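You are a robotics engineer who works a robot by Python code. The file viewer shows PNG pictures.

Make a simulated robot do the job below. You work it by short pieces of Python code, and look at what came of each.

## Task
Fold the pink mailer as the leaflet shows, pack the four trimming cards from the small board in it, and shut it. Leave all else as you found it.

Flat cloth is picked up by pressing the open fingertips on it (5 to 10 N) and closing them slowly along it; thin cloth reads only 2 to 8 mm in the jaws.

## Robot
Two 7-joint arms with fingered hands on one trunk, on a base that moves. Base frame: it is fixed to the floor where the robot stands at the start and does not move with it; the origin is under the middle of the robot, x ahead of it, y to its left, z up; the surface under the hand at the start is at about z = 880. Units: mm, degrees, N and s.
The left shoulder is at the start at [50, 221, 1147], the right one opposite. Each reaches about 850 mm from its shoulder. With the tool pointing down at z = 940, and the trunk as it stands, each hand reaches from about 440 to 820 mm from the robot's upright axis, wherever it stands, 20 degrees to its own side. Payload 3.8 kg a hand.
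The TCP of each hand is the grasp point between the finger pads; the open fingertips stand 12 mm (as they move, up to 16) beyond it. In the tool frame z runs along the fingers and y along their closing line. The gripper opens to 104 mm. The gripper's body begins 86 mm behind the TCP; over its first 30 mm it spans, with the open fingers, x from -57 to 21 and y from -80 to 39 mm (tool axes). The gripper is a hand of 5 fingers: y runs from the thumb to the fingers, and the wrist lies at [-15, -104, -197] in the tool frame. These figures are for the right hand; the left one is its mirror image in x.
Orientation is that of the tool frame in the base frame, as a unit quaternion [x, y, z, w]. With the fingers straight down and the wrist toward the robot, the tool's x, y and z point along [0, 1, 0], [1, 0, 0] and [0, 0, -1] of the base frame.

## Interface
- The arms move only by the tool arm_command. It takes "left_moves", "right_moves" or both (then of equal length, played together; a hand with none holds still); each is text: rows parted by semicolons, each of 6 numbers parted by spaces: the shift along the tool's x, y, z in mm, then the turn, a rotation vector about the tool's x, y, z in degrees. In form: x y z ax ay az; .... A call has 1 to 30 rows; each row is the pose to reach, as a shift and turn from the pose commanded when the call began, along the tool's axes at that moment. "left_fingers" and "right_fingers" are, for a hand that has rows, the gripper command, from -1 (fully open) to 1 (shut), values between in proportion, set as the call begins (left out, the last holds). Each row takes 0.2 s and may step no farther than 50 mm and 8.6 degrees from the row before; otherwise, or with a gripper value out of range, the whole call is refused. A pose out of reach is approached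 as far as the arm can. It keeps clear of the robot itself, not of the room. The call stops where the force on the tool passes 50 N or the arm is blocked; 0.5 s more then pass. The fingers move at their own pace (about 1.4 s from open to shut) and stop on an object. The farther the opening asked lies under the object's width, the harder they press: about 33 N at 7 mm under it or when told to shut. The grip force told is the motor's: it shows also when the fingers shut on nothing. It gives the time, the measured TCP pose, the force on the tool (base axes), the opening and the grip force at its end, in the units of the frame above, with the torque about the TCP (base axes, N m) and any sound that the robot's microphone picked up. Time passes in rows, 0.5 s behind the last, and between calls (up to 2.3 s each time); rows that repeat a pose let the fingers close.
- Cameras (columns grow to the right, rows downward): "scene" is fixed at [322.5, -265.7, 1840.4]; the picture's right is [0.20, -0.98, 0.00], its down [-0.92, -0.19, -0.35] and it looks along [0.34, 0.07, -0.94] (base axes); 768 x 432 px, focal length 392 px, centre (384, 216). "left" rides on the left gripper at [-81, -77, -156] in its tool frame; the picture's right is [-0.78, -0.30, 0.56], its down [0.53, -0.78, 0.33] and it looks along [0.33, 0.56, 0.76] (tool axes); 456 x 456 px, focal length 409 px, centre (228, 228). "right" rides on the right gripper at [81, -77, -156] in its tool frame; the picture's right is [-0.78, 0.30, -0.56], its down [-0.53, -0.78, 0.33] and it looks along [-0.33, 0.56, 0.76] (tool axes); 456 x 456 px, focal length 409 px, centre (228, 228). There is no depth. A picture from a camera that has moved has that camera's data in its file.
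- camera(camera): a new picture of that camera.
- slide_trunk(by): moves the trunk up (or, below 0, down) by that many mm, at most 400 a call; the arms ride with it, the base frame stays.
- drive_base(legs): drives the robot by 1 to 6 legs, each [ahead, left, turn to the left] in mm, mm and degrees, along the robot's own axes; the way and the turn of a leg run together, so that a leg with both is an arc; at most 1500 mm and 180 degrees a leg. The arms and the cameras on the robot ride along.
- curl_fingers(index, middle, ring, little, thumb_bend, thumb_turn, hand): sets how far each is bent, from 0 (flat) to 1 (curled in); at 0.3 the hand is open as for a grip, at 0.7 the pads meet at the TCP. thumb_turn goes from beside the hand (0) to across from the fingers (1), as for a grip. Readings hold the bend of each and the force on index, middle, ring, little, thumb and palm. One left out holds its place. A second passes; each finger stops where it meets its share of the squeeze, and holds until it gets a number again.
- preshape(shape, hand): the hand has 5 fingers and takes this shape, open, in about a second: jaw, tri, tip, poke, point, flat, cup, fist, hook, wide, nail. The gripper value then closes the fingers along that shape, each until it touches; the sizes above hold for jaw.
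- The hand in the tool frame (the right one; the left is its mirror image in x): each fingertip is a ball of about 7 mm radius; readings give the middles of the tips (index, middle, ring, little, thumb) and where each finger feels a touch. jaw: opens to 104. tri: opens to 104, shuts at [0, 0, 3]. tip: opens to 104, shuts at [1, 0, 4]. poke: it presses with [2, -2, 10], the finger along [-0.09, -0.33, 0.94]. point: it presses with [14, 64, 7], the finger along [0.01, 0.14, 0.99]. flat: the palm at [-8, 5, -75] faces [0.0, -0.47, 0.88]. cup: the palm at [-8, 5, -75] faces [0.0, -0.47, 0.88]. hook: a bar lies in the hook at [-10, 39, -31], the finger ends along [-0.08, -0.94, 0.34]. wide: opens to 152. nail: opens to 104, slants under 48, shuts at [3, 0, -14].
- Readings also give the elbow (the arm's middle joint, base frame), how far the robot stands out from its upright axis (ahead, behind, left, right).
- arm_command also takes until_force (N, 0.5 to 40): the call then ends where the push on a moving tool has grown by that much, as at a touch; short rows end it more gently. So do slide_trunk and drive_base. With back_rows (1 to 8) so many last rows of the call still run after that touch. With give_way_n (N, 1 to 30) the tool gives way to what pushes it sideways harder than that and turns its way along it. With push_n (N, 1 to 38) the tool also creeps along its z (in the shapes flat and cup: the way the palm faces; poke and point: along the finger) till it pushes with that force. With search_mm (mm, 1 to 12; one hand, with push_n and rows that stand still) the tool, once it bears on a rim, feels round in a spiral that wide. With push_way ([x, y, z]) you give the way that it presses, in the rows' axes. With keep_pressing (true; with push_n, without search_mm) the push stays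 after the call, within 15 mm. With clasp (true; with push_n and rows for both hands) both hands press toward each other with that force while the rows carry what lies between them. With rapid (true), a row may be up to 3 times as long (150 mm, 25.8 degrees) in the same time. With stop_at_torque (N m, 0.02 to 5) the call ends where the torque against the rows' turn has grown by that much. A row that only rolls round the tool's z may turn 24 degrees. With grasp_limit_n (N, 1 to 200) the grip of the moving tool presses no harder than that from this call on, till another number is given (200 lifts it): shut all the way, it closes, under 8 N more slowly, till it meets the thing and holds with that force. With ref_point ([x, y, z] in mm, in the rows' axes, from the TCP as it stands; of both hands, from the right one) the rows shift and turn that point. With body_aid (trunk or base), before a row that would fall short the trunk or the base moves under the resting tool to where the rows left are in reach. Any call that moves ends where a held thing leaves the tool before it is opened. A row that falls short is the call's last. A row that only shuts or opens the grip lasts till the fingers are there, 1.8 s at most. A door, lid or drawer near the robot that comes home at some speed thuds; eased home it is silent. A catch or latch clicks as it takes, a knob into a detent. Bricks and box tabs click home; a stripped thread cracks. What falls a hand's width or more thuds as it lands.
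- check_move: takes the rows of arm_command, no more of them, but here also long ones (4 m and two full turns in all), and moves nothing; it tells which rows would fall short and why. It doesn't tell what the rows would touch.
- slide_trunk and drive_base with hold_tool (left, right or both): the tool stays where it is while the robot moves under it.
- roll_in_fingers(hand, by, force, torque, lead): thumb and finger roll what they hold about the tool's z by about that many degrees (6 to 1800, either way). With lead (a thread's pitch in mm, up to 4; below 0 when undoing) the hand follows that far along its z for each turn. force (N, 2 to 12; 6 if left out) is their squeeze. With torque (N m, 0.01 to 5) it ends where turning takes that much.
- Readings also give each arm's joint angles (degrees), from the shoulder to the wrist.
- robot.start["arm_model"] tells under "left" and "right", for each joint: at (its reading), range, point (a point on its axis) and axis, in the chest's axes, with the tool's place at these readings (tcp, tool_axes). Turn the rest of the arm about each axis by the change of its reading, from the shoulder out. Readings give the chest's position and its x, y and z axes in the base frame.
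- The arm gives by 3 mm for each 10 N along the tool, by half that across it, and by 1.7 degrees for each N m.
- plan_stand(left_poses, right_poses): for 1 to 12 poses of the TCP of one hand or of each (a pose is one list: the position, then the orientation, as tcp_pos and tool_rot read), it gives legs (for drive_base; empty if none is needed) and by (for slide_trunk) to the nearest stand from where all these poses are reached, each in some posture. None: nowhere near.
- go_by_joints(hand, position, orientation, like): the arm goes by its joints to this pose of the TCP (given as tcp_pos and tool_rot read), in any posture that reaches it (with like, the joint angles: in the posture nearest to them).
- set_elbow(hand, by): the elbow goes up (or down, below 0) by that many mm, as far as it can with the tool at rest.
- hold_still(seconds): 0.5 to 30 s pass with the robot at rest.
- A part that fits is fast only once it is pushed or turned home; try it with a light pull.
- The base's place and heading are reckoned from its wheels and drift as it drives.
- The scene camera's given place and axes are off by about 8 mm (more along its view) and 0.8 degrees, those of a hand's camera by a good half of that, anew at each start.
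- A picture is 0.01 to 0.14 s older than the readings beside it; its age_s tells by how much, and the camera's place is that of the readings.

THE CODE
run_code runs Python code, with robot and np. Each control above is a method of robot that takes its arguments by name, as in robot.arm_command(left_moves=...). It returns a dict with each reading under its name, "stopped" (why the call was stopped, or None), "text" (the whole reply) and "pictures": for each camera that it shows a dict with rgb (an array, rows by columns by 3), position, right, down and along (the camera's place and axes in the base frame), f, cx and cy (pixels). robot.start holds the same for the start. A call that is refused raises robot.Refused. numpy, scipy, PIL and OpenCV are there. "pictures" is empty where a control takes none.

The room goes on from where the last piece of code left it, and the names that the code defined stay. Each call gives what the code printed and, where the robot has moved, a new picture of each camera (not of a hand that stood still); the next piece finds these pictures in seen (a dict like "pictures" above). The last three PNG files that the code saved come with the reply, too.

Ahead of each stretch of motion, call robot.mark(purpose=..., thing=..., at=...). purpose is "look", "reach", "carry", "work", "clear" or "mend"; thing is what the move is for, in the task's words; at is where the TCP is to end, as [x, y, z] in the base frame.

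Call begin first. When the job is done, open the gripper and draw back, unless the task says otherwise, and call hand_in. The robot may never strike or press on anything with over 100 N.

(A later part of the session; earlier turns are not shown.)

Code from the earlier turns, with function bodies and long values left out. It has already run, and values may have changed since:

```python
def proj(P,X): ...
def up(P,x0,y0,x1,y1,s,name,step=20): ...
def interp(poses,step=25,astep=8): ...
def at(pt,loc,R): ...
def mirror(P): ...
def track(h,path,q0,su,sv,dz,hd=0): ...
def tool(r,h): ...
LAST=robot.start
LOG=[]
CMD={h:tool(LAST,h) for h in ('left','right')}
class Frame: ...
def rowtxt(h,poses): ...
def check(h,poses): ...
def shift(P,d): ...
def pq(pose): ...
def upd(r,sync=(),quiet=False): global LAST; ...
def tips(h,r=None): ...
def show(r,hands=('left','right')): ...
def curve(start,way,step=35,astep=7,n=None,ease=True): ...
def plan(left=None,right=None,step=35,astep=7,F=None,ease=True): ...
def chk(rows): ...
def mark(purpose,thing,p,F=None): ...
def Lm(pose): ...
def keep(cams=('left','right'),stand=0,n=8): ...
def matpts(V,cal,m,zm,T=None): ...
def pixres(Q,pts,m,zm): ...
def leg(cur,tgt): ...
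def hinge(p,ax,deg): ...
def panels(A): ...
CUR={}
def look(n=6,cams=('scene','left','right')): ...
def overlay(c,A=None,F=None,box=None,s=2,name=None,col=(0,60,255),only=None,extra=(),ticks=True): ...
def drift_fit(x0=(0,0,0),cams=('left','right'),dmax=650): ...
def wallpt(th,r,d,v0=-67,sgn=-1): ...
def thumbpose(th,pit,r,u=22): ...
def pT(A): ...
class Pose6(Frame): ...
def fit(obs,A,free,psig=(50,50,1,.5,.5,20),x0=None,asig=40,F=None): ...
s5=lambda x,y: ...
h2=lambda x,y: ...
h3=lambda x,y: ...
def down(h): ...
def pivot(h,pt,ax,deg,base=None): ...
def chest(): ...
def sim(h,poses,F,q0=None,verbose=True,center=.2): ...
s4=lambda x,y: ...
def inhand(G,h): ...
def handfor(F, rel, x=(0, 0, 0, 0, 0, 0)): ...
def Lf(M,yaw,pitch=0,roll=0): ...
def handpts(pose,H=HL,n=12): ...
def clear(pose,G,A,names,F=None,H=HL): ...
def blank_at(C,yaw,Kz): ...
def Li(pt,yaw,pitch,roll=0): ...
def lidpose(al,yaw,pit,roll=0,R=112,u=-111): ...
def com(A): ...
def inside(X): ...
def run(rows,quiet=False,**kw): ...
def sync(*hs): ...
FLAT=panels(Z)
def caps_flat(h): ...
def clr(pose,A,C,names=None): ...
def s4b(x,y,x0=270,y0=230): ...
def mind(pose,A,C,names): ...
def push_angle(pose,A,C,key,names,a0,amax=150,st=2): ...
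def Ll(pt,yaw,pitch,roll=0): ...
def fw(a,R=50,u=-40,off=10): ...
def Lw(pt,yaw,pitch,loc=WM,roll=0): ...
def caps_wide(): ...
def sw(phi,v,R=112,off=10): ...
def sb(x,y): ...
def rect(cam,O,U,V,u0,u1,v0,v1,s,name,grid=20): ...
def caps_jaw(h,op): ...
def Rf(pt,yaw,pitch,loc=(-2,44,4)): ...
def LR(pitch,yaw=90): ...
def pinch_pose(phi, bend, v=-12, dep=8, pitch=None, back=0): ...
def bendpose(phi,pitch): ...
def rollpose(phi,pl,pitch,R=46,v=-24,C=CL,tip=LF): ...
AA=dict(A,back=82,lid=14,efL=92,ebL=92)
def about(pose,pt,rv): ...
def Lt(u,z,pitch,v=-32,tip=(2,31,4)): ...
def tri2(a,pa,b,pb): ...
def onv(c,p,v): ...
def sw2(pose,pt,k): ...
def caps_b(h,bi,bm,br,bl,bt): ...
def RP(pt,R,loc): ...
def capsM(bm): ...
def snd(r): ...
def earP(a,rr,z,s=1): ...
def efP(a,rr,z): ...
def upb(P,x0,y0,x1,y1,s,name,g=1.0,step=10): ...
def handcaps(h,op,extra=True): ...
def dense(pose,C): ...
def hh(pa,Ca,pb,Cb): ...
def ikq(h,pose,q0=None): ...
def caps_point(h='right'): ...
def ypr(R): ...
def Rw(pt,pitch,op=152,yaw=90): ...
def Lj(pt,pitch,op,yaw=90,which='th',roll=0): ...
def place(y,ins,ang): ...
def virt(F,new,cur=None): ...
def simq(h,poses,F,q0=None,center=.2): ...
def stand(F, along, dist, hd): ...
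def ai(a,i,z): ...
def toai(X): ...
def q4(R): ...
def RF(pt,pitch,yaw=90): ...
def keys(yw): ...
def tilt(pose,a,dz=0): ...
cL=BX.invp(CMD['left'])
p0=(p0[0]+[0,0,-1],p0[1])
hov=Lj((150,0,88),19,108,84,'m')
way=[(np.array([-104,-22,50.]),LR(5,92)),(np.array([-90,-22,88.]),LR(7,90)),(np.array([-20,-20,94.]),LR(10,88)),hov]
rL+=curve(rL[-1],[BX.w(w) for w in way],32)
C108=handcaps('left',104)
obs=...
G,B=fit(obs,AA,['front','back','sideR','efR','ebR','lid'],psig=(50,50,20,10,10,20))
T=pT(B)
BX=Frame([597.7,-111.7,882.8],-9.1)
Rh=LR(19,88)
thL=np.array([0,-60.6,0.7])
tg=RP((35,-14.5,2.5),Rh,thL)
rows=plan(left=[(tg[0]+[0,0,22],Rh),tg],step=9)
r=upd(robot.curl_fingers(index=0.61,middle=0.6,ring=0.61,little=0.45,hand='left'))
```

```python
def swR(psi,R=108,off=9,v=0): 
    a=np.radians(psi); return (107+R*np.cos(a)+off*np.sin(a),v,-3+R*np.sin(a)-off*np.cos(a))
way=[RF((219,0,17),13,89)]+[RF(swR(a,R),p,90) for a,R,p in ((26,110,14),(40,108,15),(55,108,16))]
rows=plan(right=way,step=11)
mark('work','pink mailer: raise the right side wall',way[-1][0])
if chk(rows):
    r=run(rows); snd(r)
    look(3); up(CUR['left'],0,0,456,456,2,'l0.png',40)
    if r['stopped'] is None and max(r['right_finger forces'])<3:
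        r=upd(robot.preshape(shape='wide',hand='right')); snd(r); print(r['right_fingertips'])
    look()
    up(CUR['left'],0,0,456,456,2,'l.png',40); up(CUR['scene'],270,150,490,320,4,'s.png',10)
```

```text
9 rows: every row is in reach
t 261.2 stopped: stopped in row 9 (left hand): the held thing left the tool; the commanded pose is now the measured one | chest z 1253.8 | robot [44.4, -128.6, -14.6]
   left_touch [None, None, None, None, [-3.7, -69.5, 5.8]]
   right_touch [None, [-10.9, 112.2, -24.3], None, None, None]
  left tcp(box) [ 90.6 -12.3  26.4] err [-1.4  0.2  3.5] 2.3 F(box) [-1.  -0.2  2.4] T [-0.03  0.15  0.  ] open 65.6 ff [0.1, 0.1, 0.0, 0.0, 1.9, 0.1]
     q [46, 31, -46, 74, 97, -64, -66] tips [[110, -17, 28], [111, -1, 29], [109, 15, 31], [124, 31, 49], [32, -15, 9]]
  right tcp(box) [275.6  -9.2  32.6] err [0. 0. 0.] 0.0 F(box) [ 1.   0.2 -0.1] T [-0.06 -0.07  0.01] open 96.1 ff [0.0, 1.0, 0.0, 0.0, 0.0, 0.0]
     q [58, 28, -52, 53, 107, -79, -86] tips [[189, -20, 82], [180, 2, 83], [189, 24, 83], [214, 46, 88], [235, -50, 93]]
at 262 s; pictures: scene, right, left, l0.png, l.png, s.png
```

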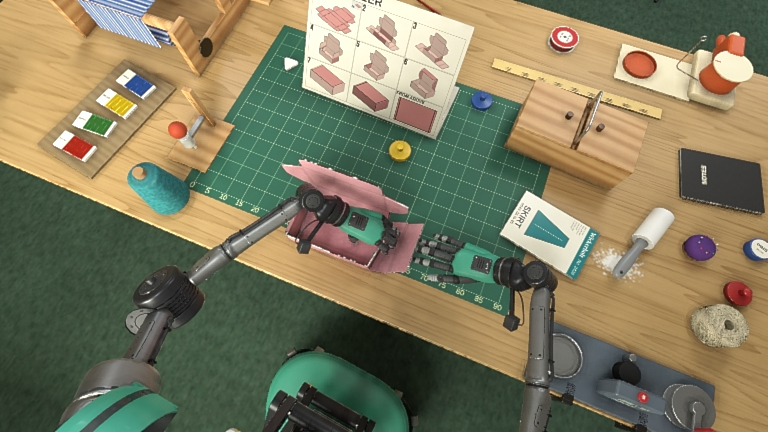

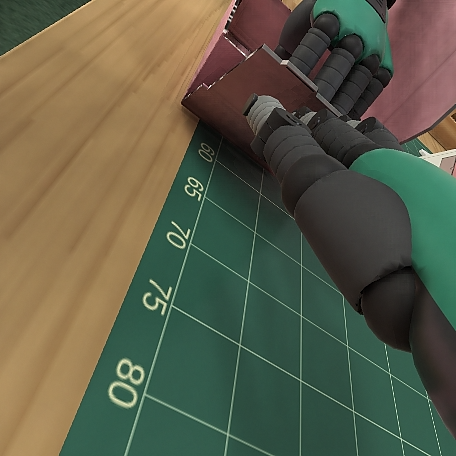

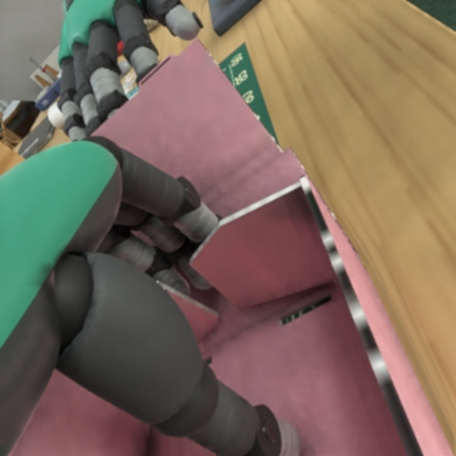

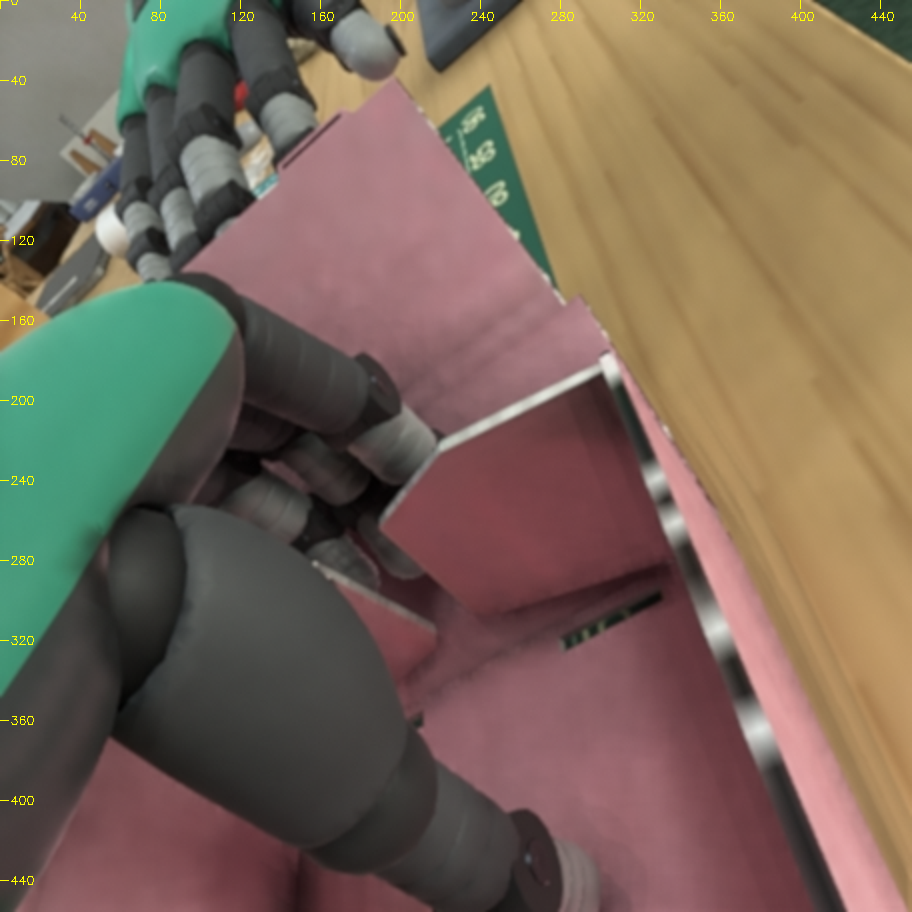

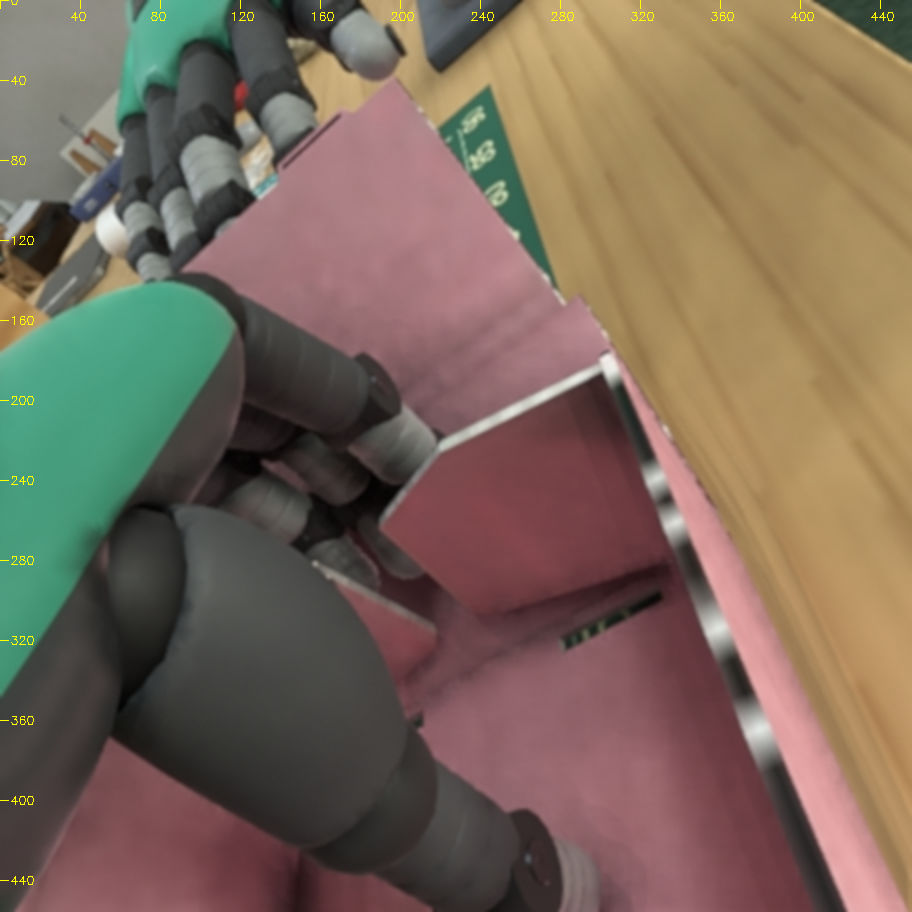

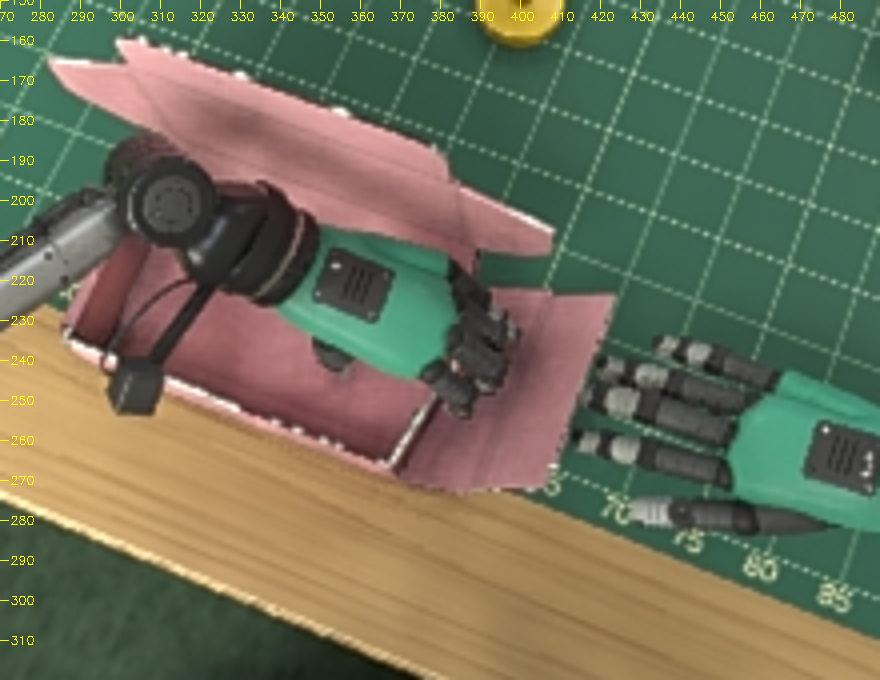

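```python
sync('left','right')
look()
obs=[('left',(190,262),'efR',(168,-112)),('left',(221,222),'efR',(143,-126.5)),('left',(304,180),'front',(105.5,-130)),('left',(282,322),'floor',(102,-22,1.2)),('left',(330,298),'floor',(102,-49,1.2)),('left',(218,316),'ebR',(168,74)),('left',(198,39),'innR',(240,-62)),('left',(290,148),'sideR',(172,-68.5)),('left',(171,56),'innR',(243.5,-45)),
('right',(182,103),'sideR',(108,-68.5)),('right',(263,44),'innR',(240,-62)),('scene',(286.5,234),'front',(-105.5,-130)),('scene',(367,266.5),'front',(105.5,-130)),('scene',(282.5,165.5),'wingL',(-151.5,236)),('scene',(408,208),'wingR',(151.5,236)),('scene',(423.5,223.7),'innR',(240,62)),('scene',(408,271.3),'innR',(240,-62))]
G,B=fit(obs,{**AA,'sideR':45,'efR':90,'ebR':95},['front','back','sideR','topR','efR','ebR','lid'],psig=(50,50,3,2,2,20)); print(G.O,G.ang)
T=pT(B); print([BX.inv(G.p((T[k]@np.array([*p,0,1.]))[:3])).round(1) for k,p in (('sideR',(108,0)),('sideR',(172,0)),('innR',(240,0)))], BX.inv(tips('right')).round())
overlay('left',B,G,(0,0,456,456),2,'l.png'); overlay('right',B,G,(130,0,456,200),3,'r.png'); overlay('scene',B,G,(270,150,470,310),5,'s.png')
```

```text
pose [-14.5   1.9  -4.   -0.8  -0.9  -0.4] {'front': '82.8±0.5', 'back': '83.7±0.9', 'sideR': '43.8±2.0', 'topR': '9.1±3.9', 'efR': '81.4±0.8', 'ebR': '82.1±1.0', 'lid': '16.2±1.5'} res [ 0.8 -0.1 -0.3  0.3  0.8 -0.7 -0.4 -0.1  0.2 -1.5 -0.2  0.1 -0.2 -0.8 -0.2  0.8 -2.5  0.2 -4.2  0.5 -3.3  1.2 -1.2 -0.6  0.9 -1.7 -1.1 -1.8 -0.5
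  0.8  4.2 -2.8 -4.1  0.1]
[601.85 -97.72 878.8 ] -9.488677098632067
[array([93.5,  1.2, -2.3]), array([139. ,   1.5,  42.7]), array([179.2,   2.1,  97.5])] [[189. -20.  82.]
 [180.   2.  83.]
 [189.  24.  83.]
 [214.  46.  88.]
 [235. -50.  93.]]
at 262 s; pictures: l.png, r.png, s.png
```

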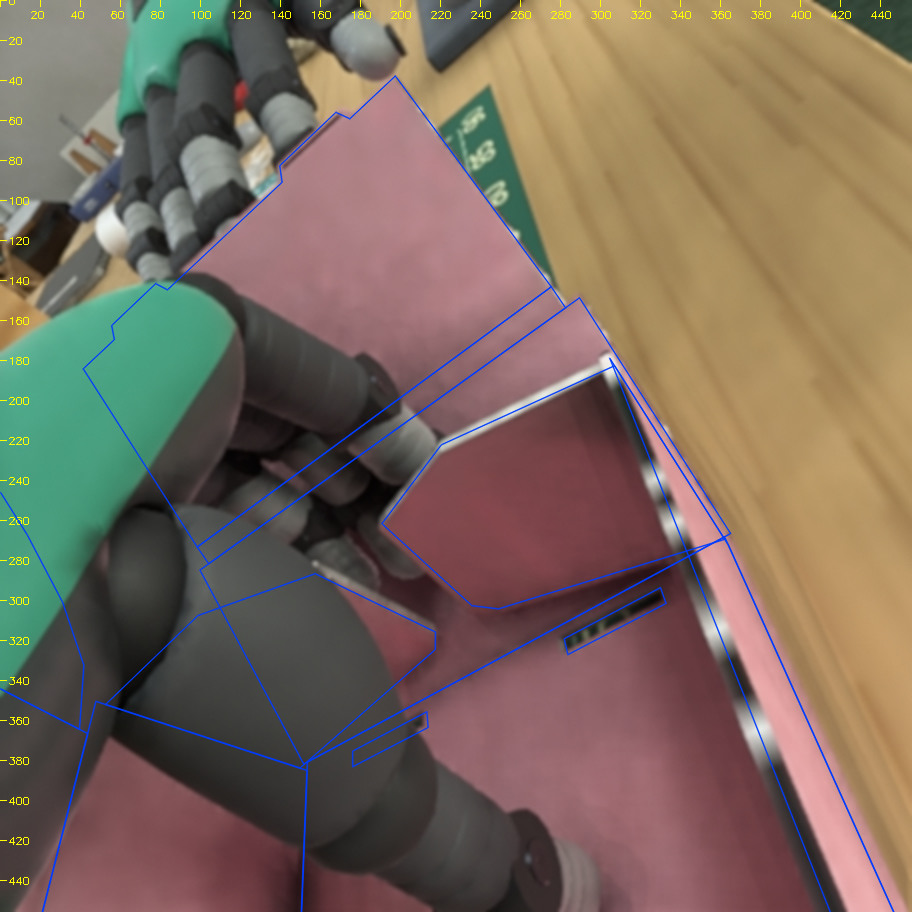

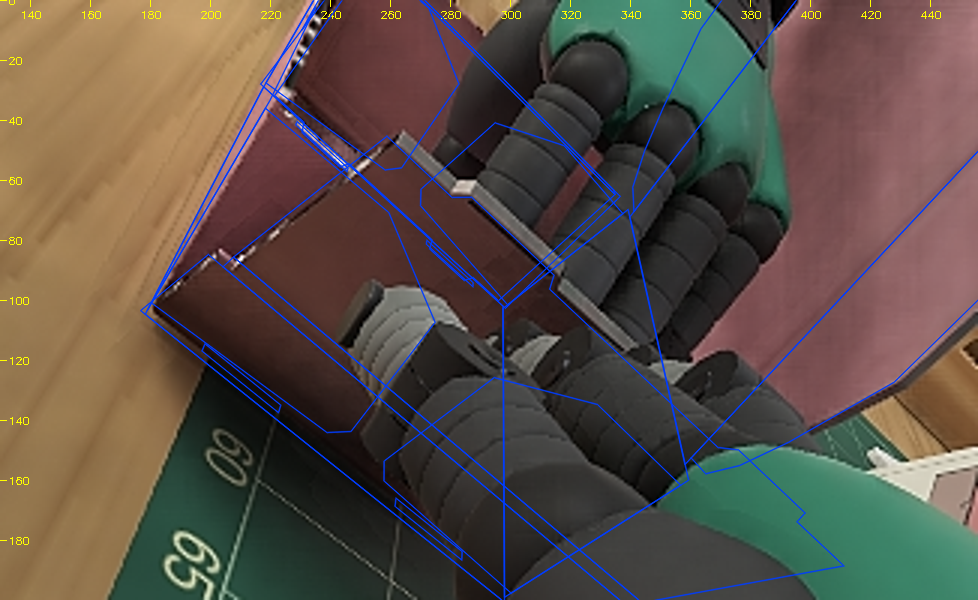

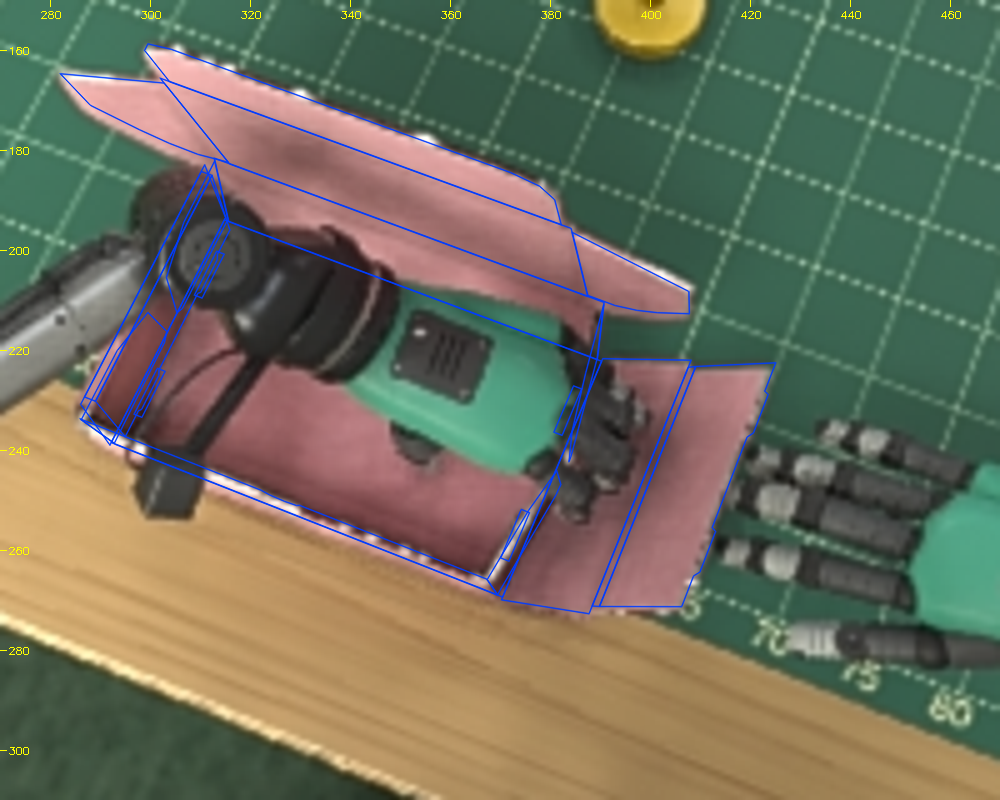

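```python
import inspect
print(G.O if 'G' in globals() else None, vars(G))
BX=Frame([601.85,-97.72,882.8],-9.5)
AA.update(sideR=44,topR=9,efR=82,ebR=82)
look()
overlay('scene',AA,BX,box=(250,60,560,300),s=3,name='a.png')
overlay('left',AA,BX,s=2,name='b.png')
overlay('right',AA,BX,s=2,name='c.png')
print(BX.invp(CMD['left']) if hasattr(BX,'invp') else None)
print(BX.invp(CMD['right']))
print(tips('left')); print(tips('right'))
```

```text
[601.85 -97.72 878.8 ] {'O': array([601.85, -97.72, 878.8 ]), 'R': array([[-0.16,  0.99,  0.02],
       [-0.99, -0.16,  0.01],
       [ 0.02, -0.01,  1.  ]]), 'ang': np.float64(-9.488677098632067)}
(array([105.15, -13.48,  26.4 ]), array([[-0.04,  0.96,  0.29],
       [ 1.  ,  0.04,  0.01],
       [-0.  ,  0.29, -0.96]]))
(array([290.16,  -9.08,  32.6 ]), array([[ 0.  , -0.96, -0.27],
       [-1.  , -0.  , -0.  ],
       [-0.  ,  0.27, -0.96]]))
[[ 563.19 -217.77  910.66]
 [ 579.55 -220.73  911.64]
 [ 595.73 -221.91  913.55]
 [ 608.74 -239.45  932.06]
 [ 577.97 -141.09  891.94]]
[[ 547.6  -295.59  964.81]
 [ 571.64 -289.77  965.72]
 [ 591.07 -301.76  965.69]
 [ 609.08 -329.9   970.39]
 [ 511.48 -335.61  976.17]]
at 262 s; pictures: a.png, b.png, c.png
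```

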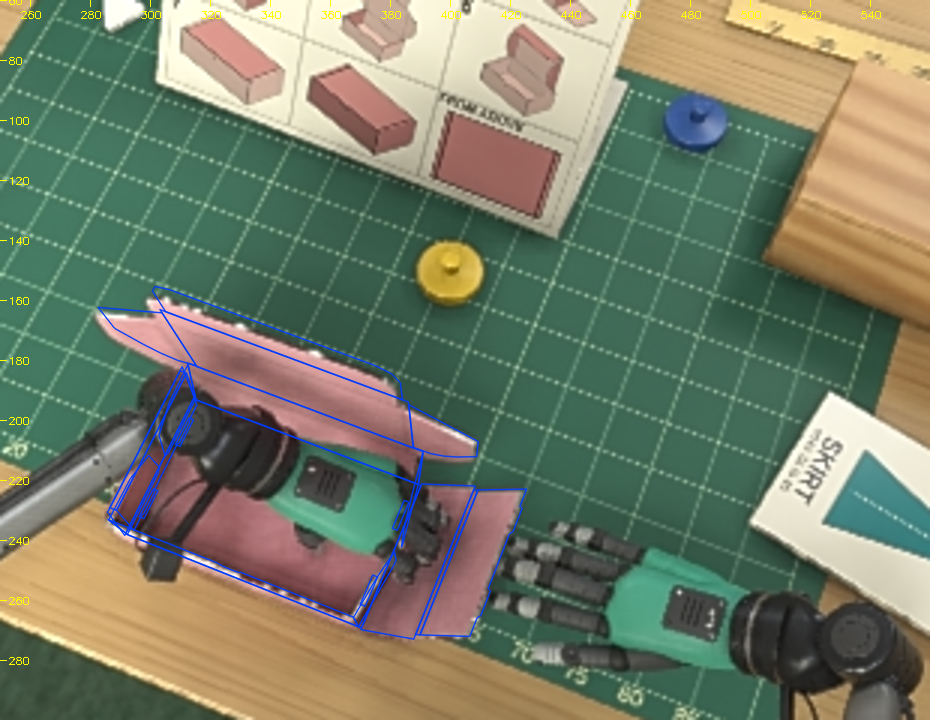

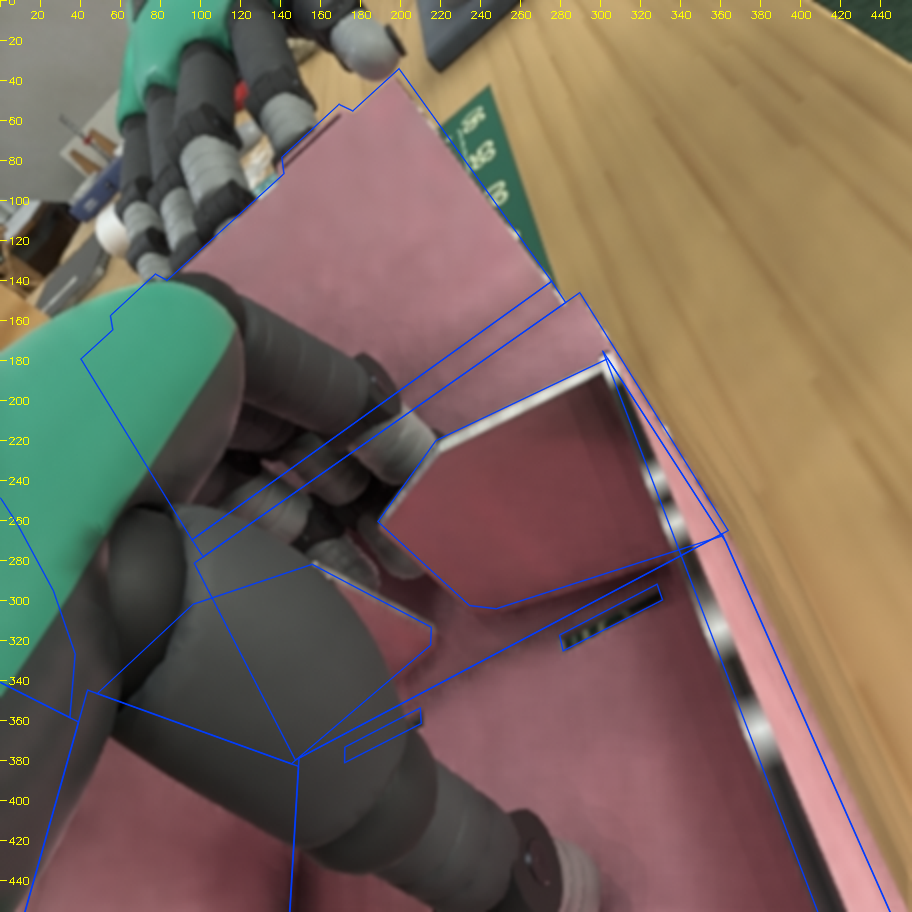

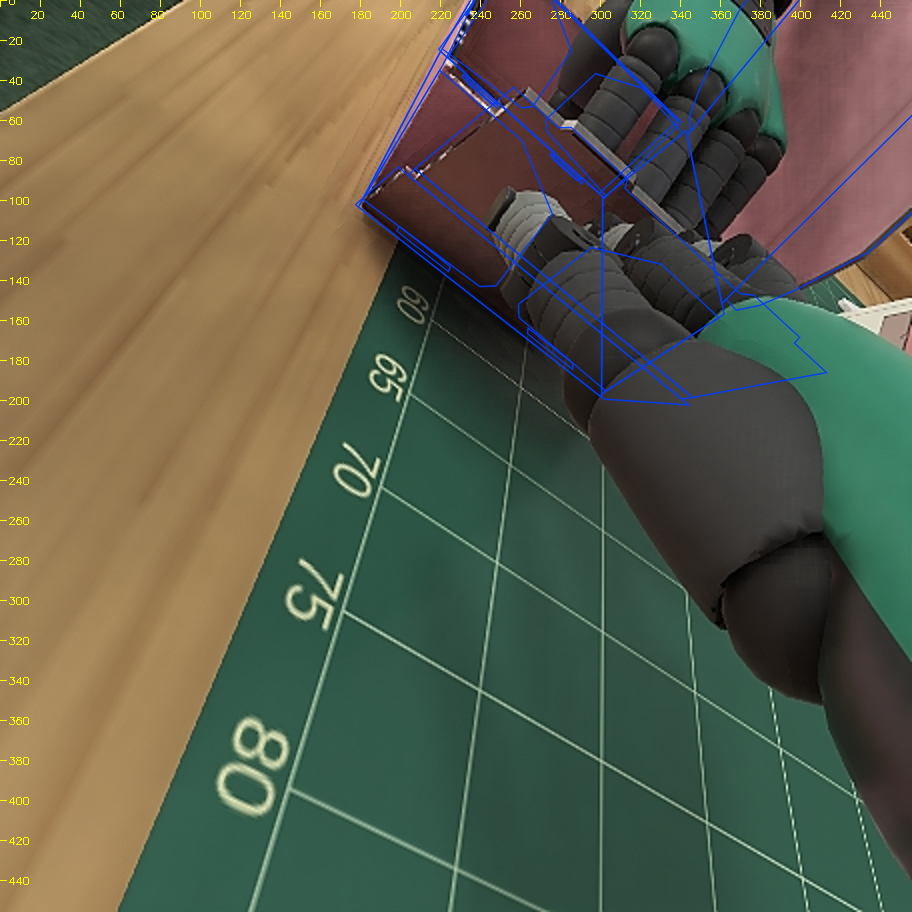

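```python
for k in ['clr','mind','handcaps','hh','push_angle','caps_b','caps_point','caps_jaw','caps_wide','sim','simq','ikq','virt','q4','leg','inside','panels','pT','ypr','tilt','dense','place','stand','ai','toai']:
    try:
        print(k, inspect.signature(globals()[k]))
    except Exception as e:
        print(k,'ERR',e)
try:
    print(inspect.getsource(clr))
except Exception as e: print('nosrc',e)
import dis
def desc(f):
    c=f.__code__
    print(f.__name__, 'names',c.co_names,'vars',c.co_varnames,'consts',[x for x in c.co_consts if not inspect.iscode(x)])
for k in ['clr','mind','handcaps','hh','plan','run','chk','curve','Rw','Lj','RF','swR','simq','sim','push_angle','mark','caps_b']:
    desc(globals()[k])
print(len(LOG)); 
print(type(LOG[-1]))
```

```text
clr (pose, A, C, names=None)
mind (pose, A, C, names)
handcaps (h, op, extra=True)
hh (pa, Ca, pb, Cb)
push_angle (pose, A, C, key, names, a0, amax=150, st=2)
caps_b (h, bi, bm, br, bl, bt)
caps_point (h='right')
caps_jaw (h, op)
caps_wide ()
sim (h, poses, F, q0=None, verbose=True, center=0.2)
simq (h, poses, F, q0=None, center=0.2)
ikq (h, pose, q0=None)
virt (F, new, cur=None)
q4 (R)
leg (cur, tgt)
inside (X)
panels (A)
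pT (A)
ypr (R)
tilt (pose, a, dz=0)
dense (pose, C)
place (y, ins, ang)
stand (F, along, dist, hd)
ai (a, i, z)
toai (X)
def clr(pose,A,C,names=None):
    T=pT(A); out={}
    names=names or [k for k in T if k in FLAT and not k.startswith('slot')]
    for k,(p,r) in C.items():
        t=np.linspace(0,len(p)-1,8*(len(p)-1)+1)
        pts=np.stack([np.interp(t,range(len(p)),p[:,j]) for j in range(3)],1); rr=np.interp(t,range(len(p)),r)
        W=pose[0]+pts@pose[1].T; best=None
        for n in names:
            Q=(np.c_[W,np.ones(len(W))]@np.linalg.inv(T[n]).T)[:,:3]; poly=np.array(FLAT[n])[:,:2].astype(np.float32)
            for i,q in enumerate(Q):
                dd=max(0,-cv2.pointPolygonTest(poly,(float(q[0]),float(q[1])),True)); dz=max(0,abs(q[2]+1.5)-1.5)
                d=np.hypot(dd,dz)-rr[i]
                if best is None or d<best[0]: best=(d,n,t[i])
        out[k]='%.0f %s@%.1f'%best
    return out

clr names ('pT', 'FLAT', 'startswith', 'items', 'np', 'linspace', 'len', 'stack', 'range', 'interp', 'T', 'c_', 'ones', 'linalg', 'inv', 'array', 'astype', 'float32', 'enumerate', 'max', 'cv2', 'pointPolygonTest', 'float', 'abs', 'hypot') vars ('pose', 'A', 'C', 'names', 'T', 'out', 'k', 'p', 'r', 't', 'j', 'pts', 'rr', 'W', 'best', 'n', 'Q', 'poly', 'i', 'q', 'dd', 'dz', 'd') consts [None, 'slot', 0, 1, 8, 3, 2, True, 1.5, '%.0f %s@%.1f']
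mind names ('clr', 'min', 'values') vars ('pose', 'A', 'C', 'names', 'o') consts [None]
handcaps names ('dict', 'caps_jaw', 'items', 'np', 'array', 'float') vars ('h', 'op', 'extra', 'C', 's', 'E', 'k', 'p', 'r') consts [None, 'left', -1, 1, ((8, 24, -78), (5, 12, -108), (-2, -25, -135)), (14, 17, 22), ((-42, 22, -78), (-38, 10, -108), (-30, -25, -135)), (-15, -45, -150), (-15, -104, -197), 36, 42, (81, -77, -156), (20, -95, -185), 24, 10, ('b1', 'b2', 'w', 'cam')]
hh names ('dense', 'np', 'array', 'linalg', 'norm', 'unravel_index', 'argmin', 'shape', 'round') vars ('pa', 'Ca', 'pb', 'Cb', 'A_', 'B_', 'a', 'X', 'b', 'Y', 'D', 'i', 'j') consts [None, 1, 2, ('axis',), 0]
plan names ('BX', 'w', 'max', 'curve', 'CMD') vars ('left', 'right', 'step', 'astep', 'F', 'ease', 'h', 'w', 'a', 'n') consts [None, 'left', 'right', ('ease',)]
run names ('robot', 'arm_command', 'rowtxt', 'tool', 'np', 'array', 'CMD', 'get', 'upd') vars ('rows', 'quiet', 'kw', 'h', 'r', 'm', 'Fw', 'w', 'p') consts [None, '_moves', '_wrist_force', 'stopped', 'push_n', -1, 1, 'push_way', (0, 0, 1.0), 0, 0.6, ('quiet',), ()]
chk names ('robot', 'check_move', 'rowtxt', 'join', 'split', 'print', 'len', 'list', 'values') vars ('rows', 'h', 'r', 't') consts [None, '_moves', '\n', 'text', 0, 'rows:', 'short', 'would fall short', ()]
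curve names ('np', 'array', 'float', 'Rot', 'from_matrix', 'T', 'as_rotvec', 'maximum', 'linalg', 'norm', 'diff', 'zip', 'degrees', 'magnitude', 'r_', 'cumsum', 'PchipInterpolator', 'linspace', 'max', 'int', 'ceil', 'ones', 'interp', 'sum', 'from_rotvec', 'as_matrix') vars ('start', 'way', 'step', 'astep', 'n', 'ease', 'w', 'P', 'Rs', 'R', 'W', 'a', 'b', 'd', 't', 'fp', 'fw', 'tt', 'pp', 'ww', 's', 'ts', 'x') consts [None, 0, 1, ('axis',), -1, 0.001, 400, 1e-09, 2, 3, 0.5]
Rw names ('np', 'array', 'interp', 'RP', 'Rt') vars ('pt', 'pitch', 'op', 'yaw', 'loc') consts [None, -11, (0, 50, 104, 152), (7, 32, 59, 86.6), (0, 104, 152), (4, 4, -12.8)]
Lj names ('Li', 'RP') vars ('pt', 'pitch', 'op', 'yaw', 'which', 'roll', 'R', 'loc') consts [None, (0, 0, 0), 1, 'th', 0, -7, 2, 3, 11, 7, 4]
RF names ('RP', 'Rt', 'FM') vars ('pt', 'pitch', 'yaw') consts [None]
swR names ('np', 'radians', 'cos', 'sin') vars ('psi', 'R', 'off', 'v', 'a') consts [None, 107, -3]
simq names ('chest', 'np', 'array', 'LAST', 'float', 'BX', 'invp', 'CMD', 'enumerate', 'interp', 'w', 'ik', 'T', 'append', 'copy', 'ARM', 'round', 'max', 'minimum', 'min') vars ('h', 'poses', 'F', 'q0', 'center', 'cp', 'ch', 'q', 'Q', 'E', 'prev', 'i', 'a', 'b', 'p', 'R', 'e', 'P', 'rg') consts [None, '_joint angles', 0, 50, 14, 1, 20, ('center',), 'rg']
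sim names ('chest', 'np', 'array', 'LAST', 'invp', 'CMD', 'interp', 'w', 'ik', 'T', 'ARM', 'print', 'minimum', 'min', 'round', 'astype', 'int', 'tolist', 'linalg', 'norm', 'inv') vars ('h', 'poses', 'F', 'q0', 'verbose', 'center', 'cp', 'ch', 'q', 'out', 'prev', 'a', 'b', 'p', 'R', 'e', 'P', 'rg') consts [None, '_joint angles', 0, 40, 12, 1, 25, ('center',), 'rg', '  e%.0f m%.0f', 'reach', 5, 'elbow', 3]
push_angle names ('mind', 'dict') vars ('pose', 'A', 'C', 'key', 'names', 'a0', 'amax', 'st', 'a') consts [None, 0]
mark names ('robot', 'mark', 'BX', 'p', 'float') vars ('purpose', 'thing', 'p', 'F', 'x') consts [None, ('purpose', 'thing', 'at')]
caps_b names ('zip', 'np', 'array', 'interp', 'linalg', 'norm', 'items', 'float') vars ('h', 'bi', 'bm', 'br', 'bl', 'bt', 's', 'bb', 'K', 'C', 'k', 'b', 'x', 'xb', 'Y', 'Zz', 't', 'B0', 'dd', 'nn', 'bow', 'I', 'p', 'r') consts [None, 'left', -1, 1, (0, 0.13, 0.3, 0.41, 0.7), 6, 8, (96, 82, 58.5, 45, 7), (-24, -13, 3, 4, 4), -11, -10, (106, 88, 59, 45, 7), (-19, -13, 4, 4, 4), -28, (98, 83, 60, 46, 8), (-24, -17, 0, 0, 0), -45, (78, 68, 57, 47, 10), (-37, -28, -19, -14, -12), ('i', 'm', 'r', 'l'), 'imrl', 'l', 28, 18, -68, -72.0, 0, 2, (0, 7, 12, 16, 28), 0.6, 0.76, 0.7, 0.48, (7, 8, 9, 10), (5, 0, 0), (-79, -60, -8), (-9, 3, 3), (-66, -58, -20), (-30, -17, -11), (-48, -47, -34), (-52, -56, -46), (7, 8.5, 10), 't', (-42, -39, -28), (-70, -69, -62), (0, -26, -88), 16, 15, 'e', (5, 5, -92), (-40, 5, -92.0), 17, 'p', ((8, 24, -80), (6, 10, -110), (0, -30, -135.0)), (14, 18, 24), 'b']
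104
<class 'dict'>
at 262 s; pictures: none, as the robot has not moved
```

```python
print(BX.inv(tips('right')[1]))
pR=RF((186,2,66),11)
print(pR[0])
rows=plan(right=[pR],step=10)
chk(rows)
mark('work','right side wall of the pink mailer',pR[0])
r=run(rows)
print(r['right_finger forces'],r['left_finger forces'])
print(BX.inv(tips('right')[1]))
```

```text
[194.4    1.91  82.92]
[284.49  -8.3   29.23]
1 rows: every row is in reach
t 262.2 stopped: None | chest z 1255.1 | robot [44.3, -128.6, -14.6]
   left_touch [[-11.1, 18.6, 13.0], None, None, None, [-3.8, -69.1, 6.8]]
   right_touch [None, [-10.1, 112.8, -26.1], None, None, None]
  left tcp(box) [106.2 -14.   26.2] err [ 1.  -0.5 -0.2] 0.6 F(box) [-2.1  1.   2.3] T [-0.03  0.11 -0.02] open 64.2 ff [1.1, 0.0, 0.0, 0.0, 1.7, 0.0]
     q [46, 31, -46, 74, 97, -64, -67] tips [[125, -20, 28], [126, -2, 29], [125, 14, 31], [140, 30, 49], [48, -17, 8]]
  right tcp(box) [285.5  -9.6  28.6] err [ 1.  -1.3 -0.6] 0.4 F(box) [ 1.2  0.5 -0.2] T [-0.03  0.04  0.01] open 96.1 ff [0.0, 1.2, 0.1, 0.0, 0.0, 0.0]
     q [60, 27, -54, 55, 104, -78, -83] tips [[196, -21, 71], [185, 0, 70], [195, 23, 72], [219, 45, 78], [240, -50, 86]]
[0.0, 1.2, 0.1, 0.0, 0.0, 0.0] [1.1, 0.0, 0.0, 0.0, 1.7, 0.0]
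[184.52  -0.25  69.84]
at 262 s; pictures: scene, right
```

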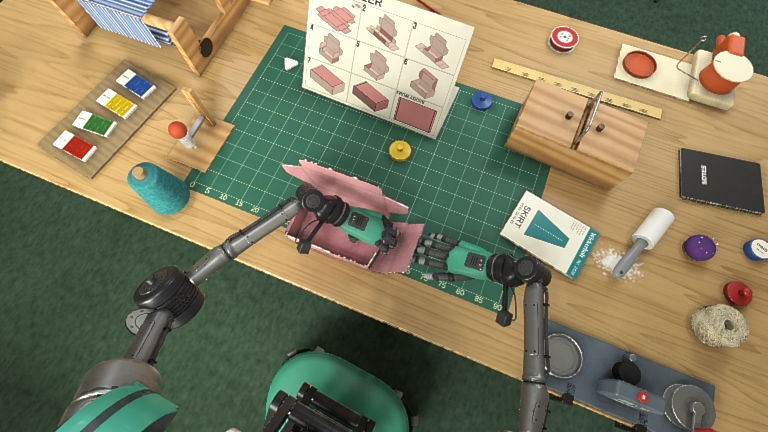

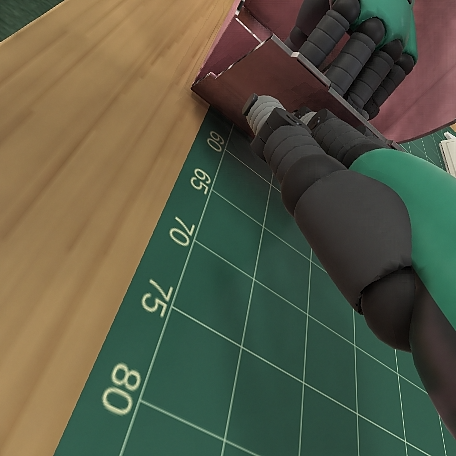

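```python
r=robot.preshape(shape='wide',hand='right'); upd(r)
look()
overlay('right',dict(AA,sideR=34,topR=7,efR=80,ebR=80),BX,s=2,name='c.png')
overlay('left',dict(AA,sideR=34,topR=7,efR=80,ebR=80),BX,s=2,name='b.png')
```

```text
t 263.4 stopped: None | chest z 1255.1 | robot [44.3, -128.6, -14.6]
   left_touch [None, None, None, None, [-3.7, -69.1, 5.9]]
   right_touch [None, [-12.1, 91.4, -42.1], None, None, None]
  left tcp(box) [106.3 -14.3  26.1] err [ 1.2 -0.8 -0.3] 0.5 F(box) [-0.8 -0.3  2. ] T [-0.06  0.16 -0.01] open 66.0 ff [0.1, 0.0, 0.1, 0.0, 2.1, 0.1]
     q [46, 31, -46, 74, 97, -64, -66] tips [[127, -20, 27], [126, -3, 29], [125, 14, 31], [140, 29, 49], [48, -17, 8]]
  right tcp(box) [285.5 -10.   28.1] err [ 1.  -1.7 -1.1] 0.5 F(box) [ 1.1  0.4 -1.2] T [ 0.02  0.02 -0.01] open 126.8 ff [0.0, 0.6, 0.0, 0.0, 0.0, 0.1]
     q [60, 27, -54, 55, 104, -78, -83] tips [[208, -17, 59], [205, 0, 58], [206, 18, 61], [217, 37, 79], [360, -21, 22]]
at 264 s; pictures: scene, right, c.png, b.png
```

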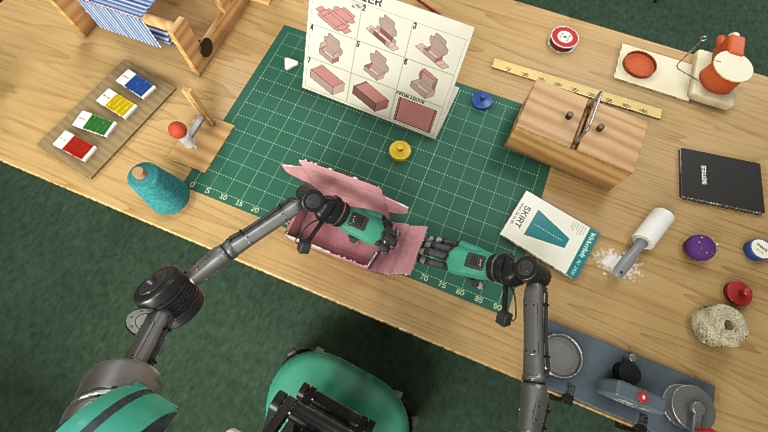

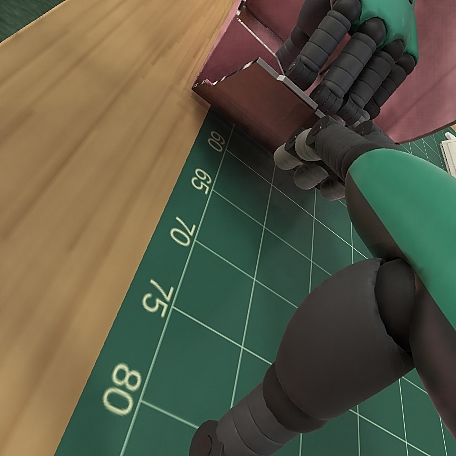

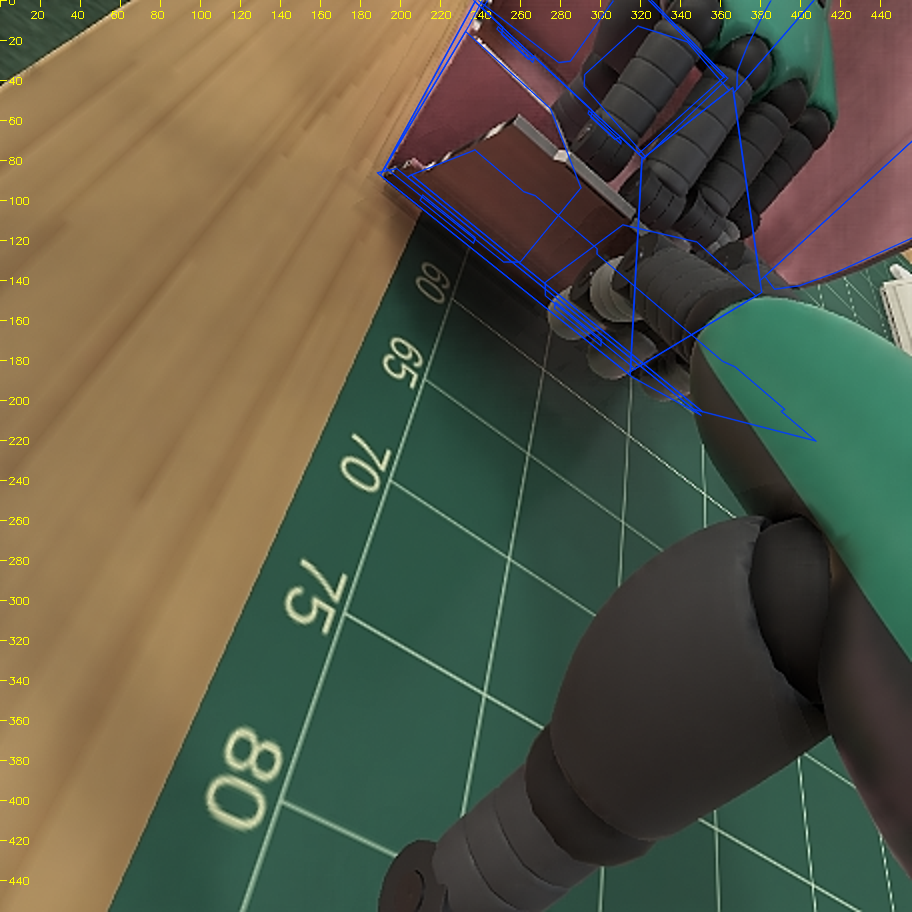

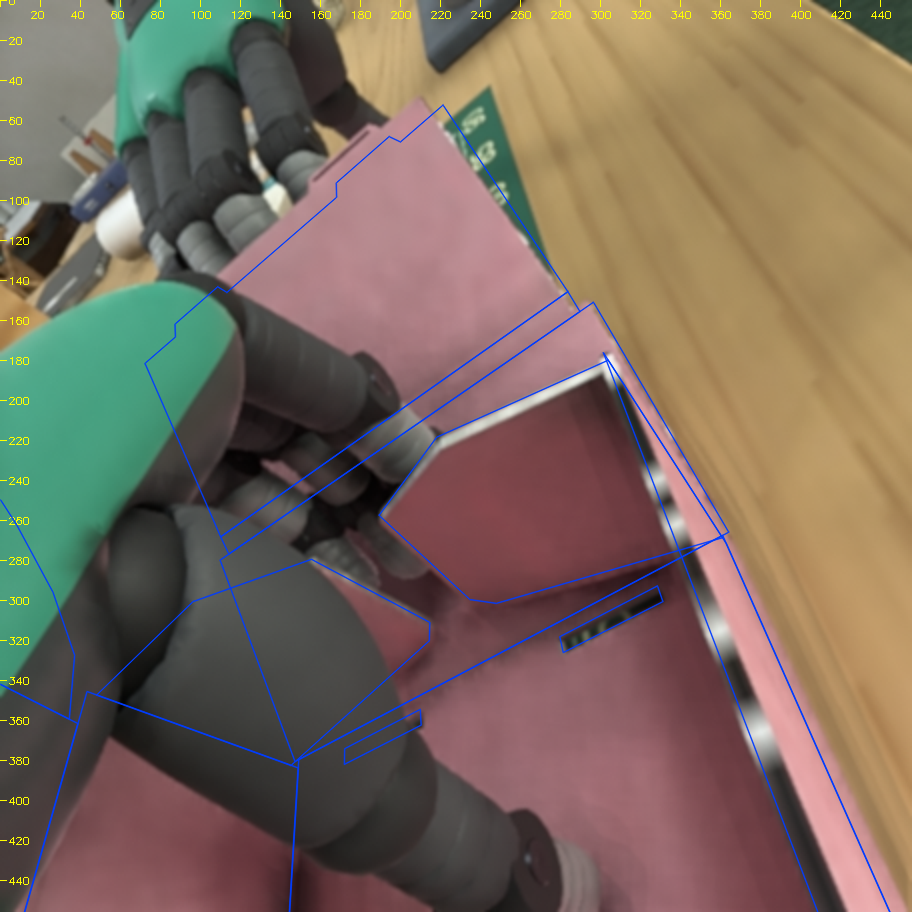

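```python
AA.update(sideR=38,topR=7,efR=80,ebR=80)
C=handcaps('left',24)
for u in (-42,-30,-20):
  for p in (10,19):
    pose=(np.array([u,-12,11.]),LR(p,88))
    print(u,p,clr(pose,AA,C,['sideL','innL','topL','front','back','lid','wingL','tuck']))
print(list(FLAT.keys()))
# hand-hand for the right sweep
sweep=[Rw((170,0,90),18,140),Rw((125,0,108),24,110),Rw((75,0,95),14,80),Rw((62,0,70),4,60),Rw((67,0,37),0,50)]
for u in (-42,-30,-20):
    pose=(np.array([u,-12,11.]),LR(15,88))
    print(u,[hh(pose,C,s,handcaps('right',o)) for s,o in zip(sweep,(104,104,80,60,50))])
for s in sweep: print(s[0])
```

```text
-42 10 {'i': '43 front@0.0', 'm': '60 front@0.0', 'r': '44 lid@3.0', 'l': '27 lid@3.0', 't': '2 innL@2.0', 'e': '-0 innL@0.0', 'p': '25 lid@1.0', 'b1': '47 front@0.0', 'b2': '24 lid@1.0', 'w': '14 wingL@0.6', 'cam': '72 topL@0.0'}
-42 19 {'i': '44 front@0.0', 'm': '56 innL@3.0', 'r': '44 lid@3.0', 'l': '27 lid@3.0', 't': '-3 innL@2.0', 'e': '-9 innL@0.1', 'p': '26 lid@1.0', 'b1': '39 topL@1.6', 'b2': '25 wingL@2.0', 'w': '18 wingL@0.2', 'cam': '67 sideL@0.0'}
-30 10 {'i': '43 front@0.0', 'm': '60 front@0.0', 'r': '44 lid@3.0', 'l': '27 lid@3.0', 't': '14 innL@2.0', 'e': '12 innL@0.0', 'p': '25 lid@1.0', 'b1': '47 front@0.0', 'b2': '24 lid@1.0', 'w': '14 wingL@0.8', 'cam': '69 topL@0.0'}
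-30 19 {'i': '44 front@0.0', 'm': '61 front@0.0', 'r': '44 lid@3.0', 'l': '27 lid@3.0', 't': '9 innL@2.0', 'e': '3 innL@0.2', 'p': '26 lid@1.0', 'b1': '41 topL@1.9', 'b2': '25 lid@1.0', 'w': '17 wingL@0.5', 'cam': '61 sideL@0.0'}
-20 10 {'i': '43 front@0.0', 'm': '60 front@0.0', 'r': '44 lid@3.0', 'l': '27 lid@3.0', 't': '24 innL@2.0', 'e': '22 innL@0.0', 'p': '25 lid@1.0', 'b1': '47 front@0.0', 'b2': '24 lid@1.0', 'w': '15 wingL@0.8', 'cam': '67 topL@0.0'}
-20 19 {'i': '44 front@0.0', 'm': '61 front@0.0', 'r': '44 lid@3.0', 'l': '27 lid@3.0', 't': '19 innL@2.0', 'e': '13 innL@0.2', 'p': '26 lid@1.0', 'b1': '43 topL@2.0', 'b2': '25 lid@1.0', 'w': '16 wingL@0.6', 'cam': '57 sideL@0.0'}
['floor', 'front', 'back', 'lid', 'tuck', 'efL', 'ebL', 'wingL', 'sideL', 'topL', 'innL', 'slotL1', 'slotL-1', 'efR', 'ebR', 'wingR', 'sideR', 'topR', 'innR', 'slotR1', 'slotR-1']
-42 [(173, 'i', 'i'), (124, 'i', 'i'), (73, 'i', 'i'), (45, 'i', 'i'), (34, 'i', 'i')]
-30 [(161, 'i', 'i'), (113, 'i', 'i'), (63, 'i', 'i'), (35, 'i', 'i'), (22, 'i', 'i')]
-20 [(151, 'i', 'i'), (104, 'i', 'i'), (55, 'i', 'i'), (27, 'i', 'i'), (13, 'i', 'i')]
[243.14 -11.    57.19]
[182.82 -11.    84.34]
[121.57 -11.    87.51]
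[ 99.19 -11.    71.41]
[ 99. -11.  41.]
at 264 s; pictures: none, as the robot has not moved
```

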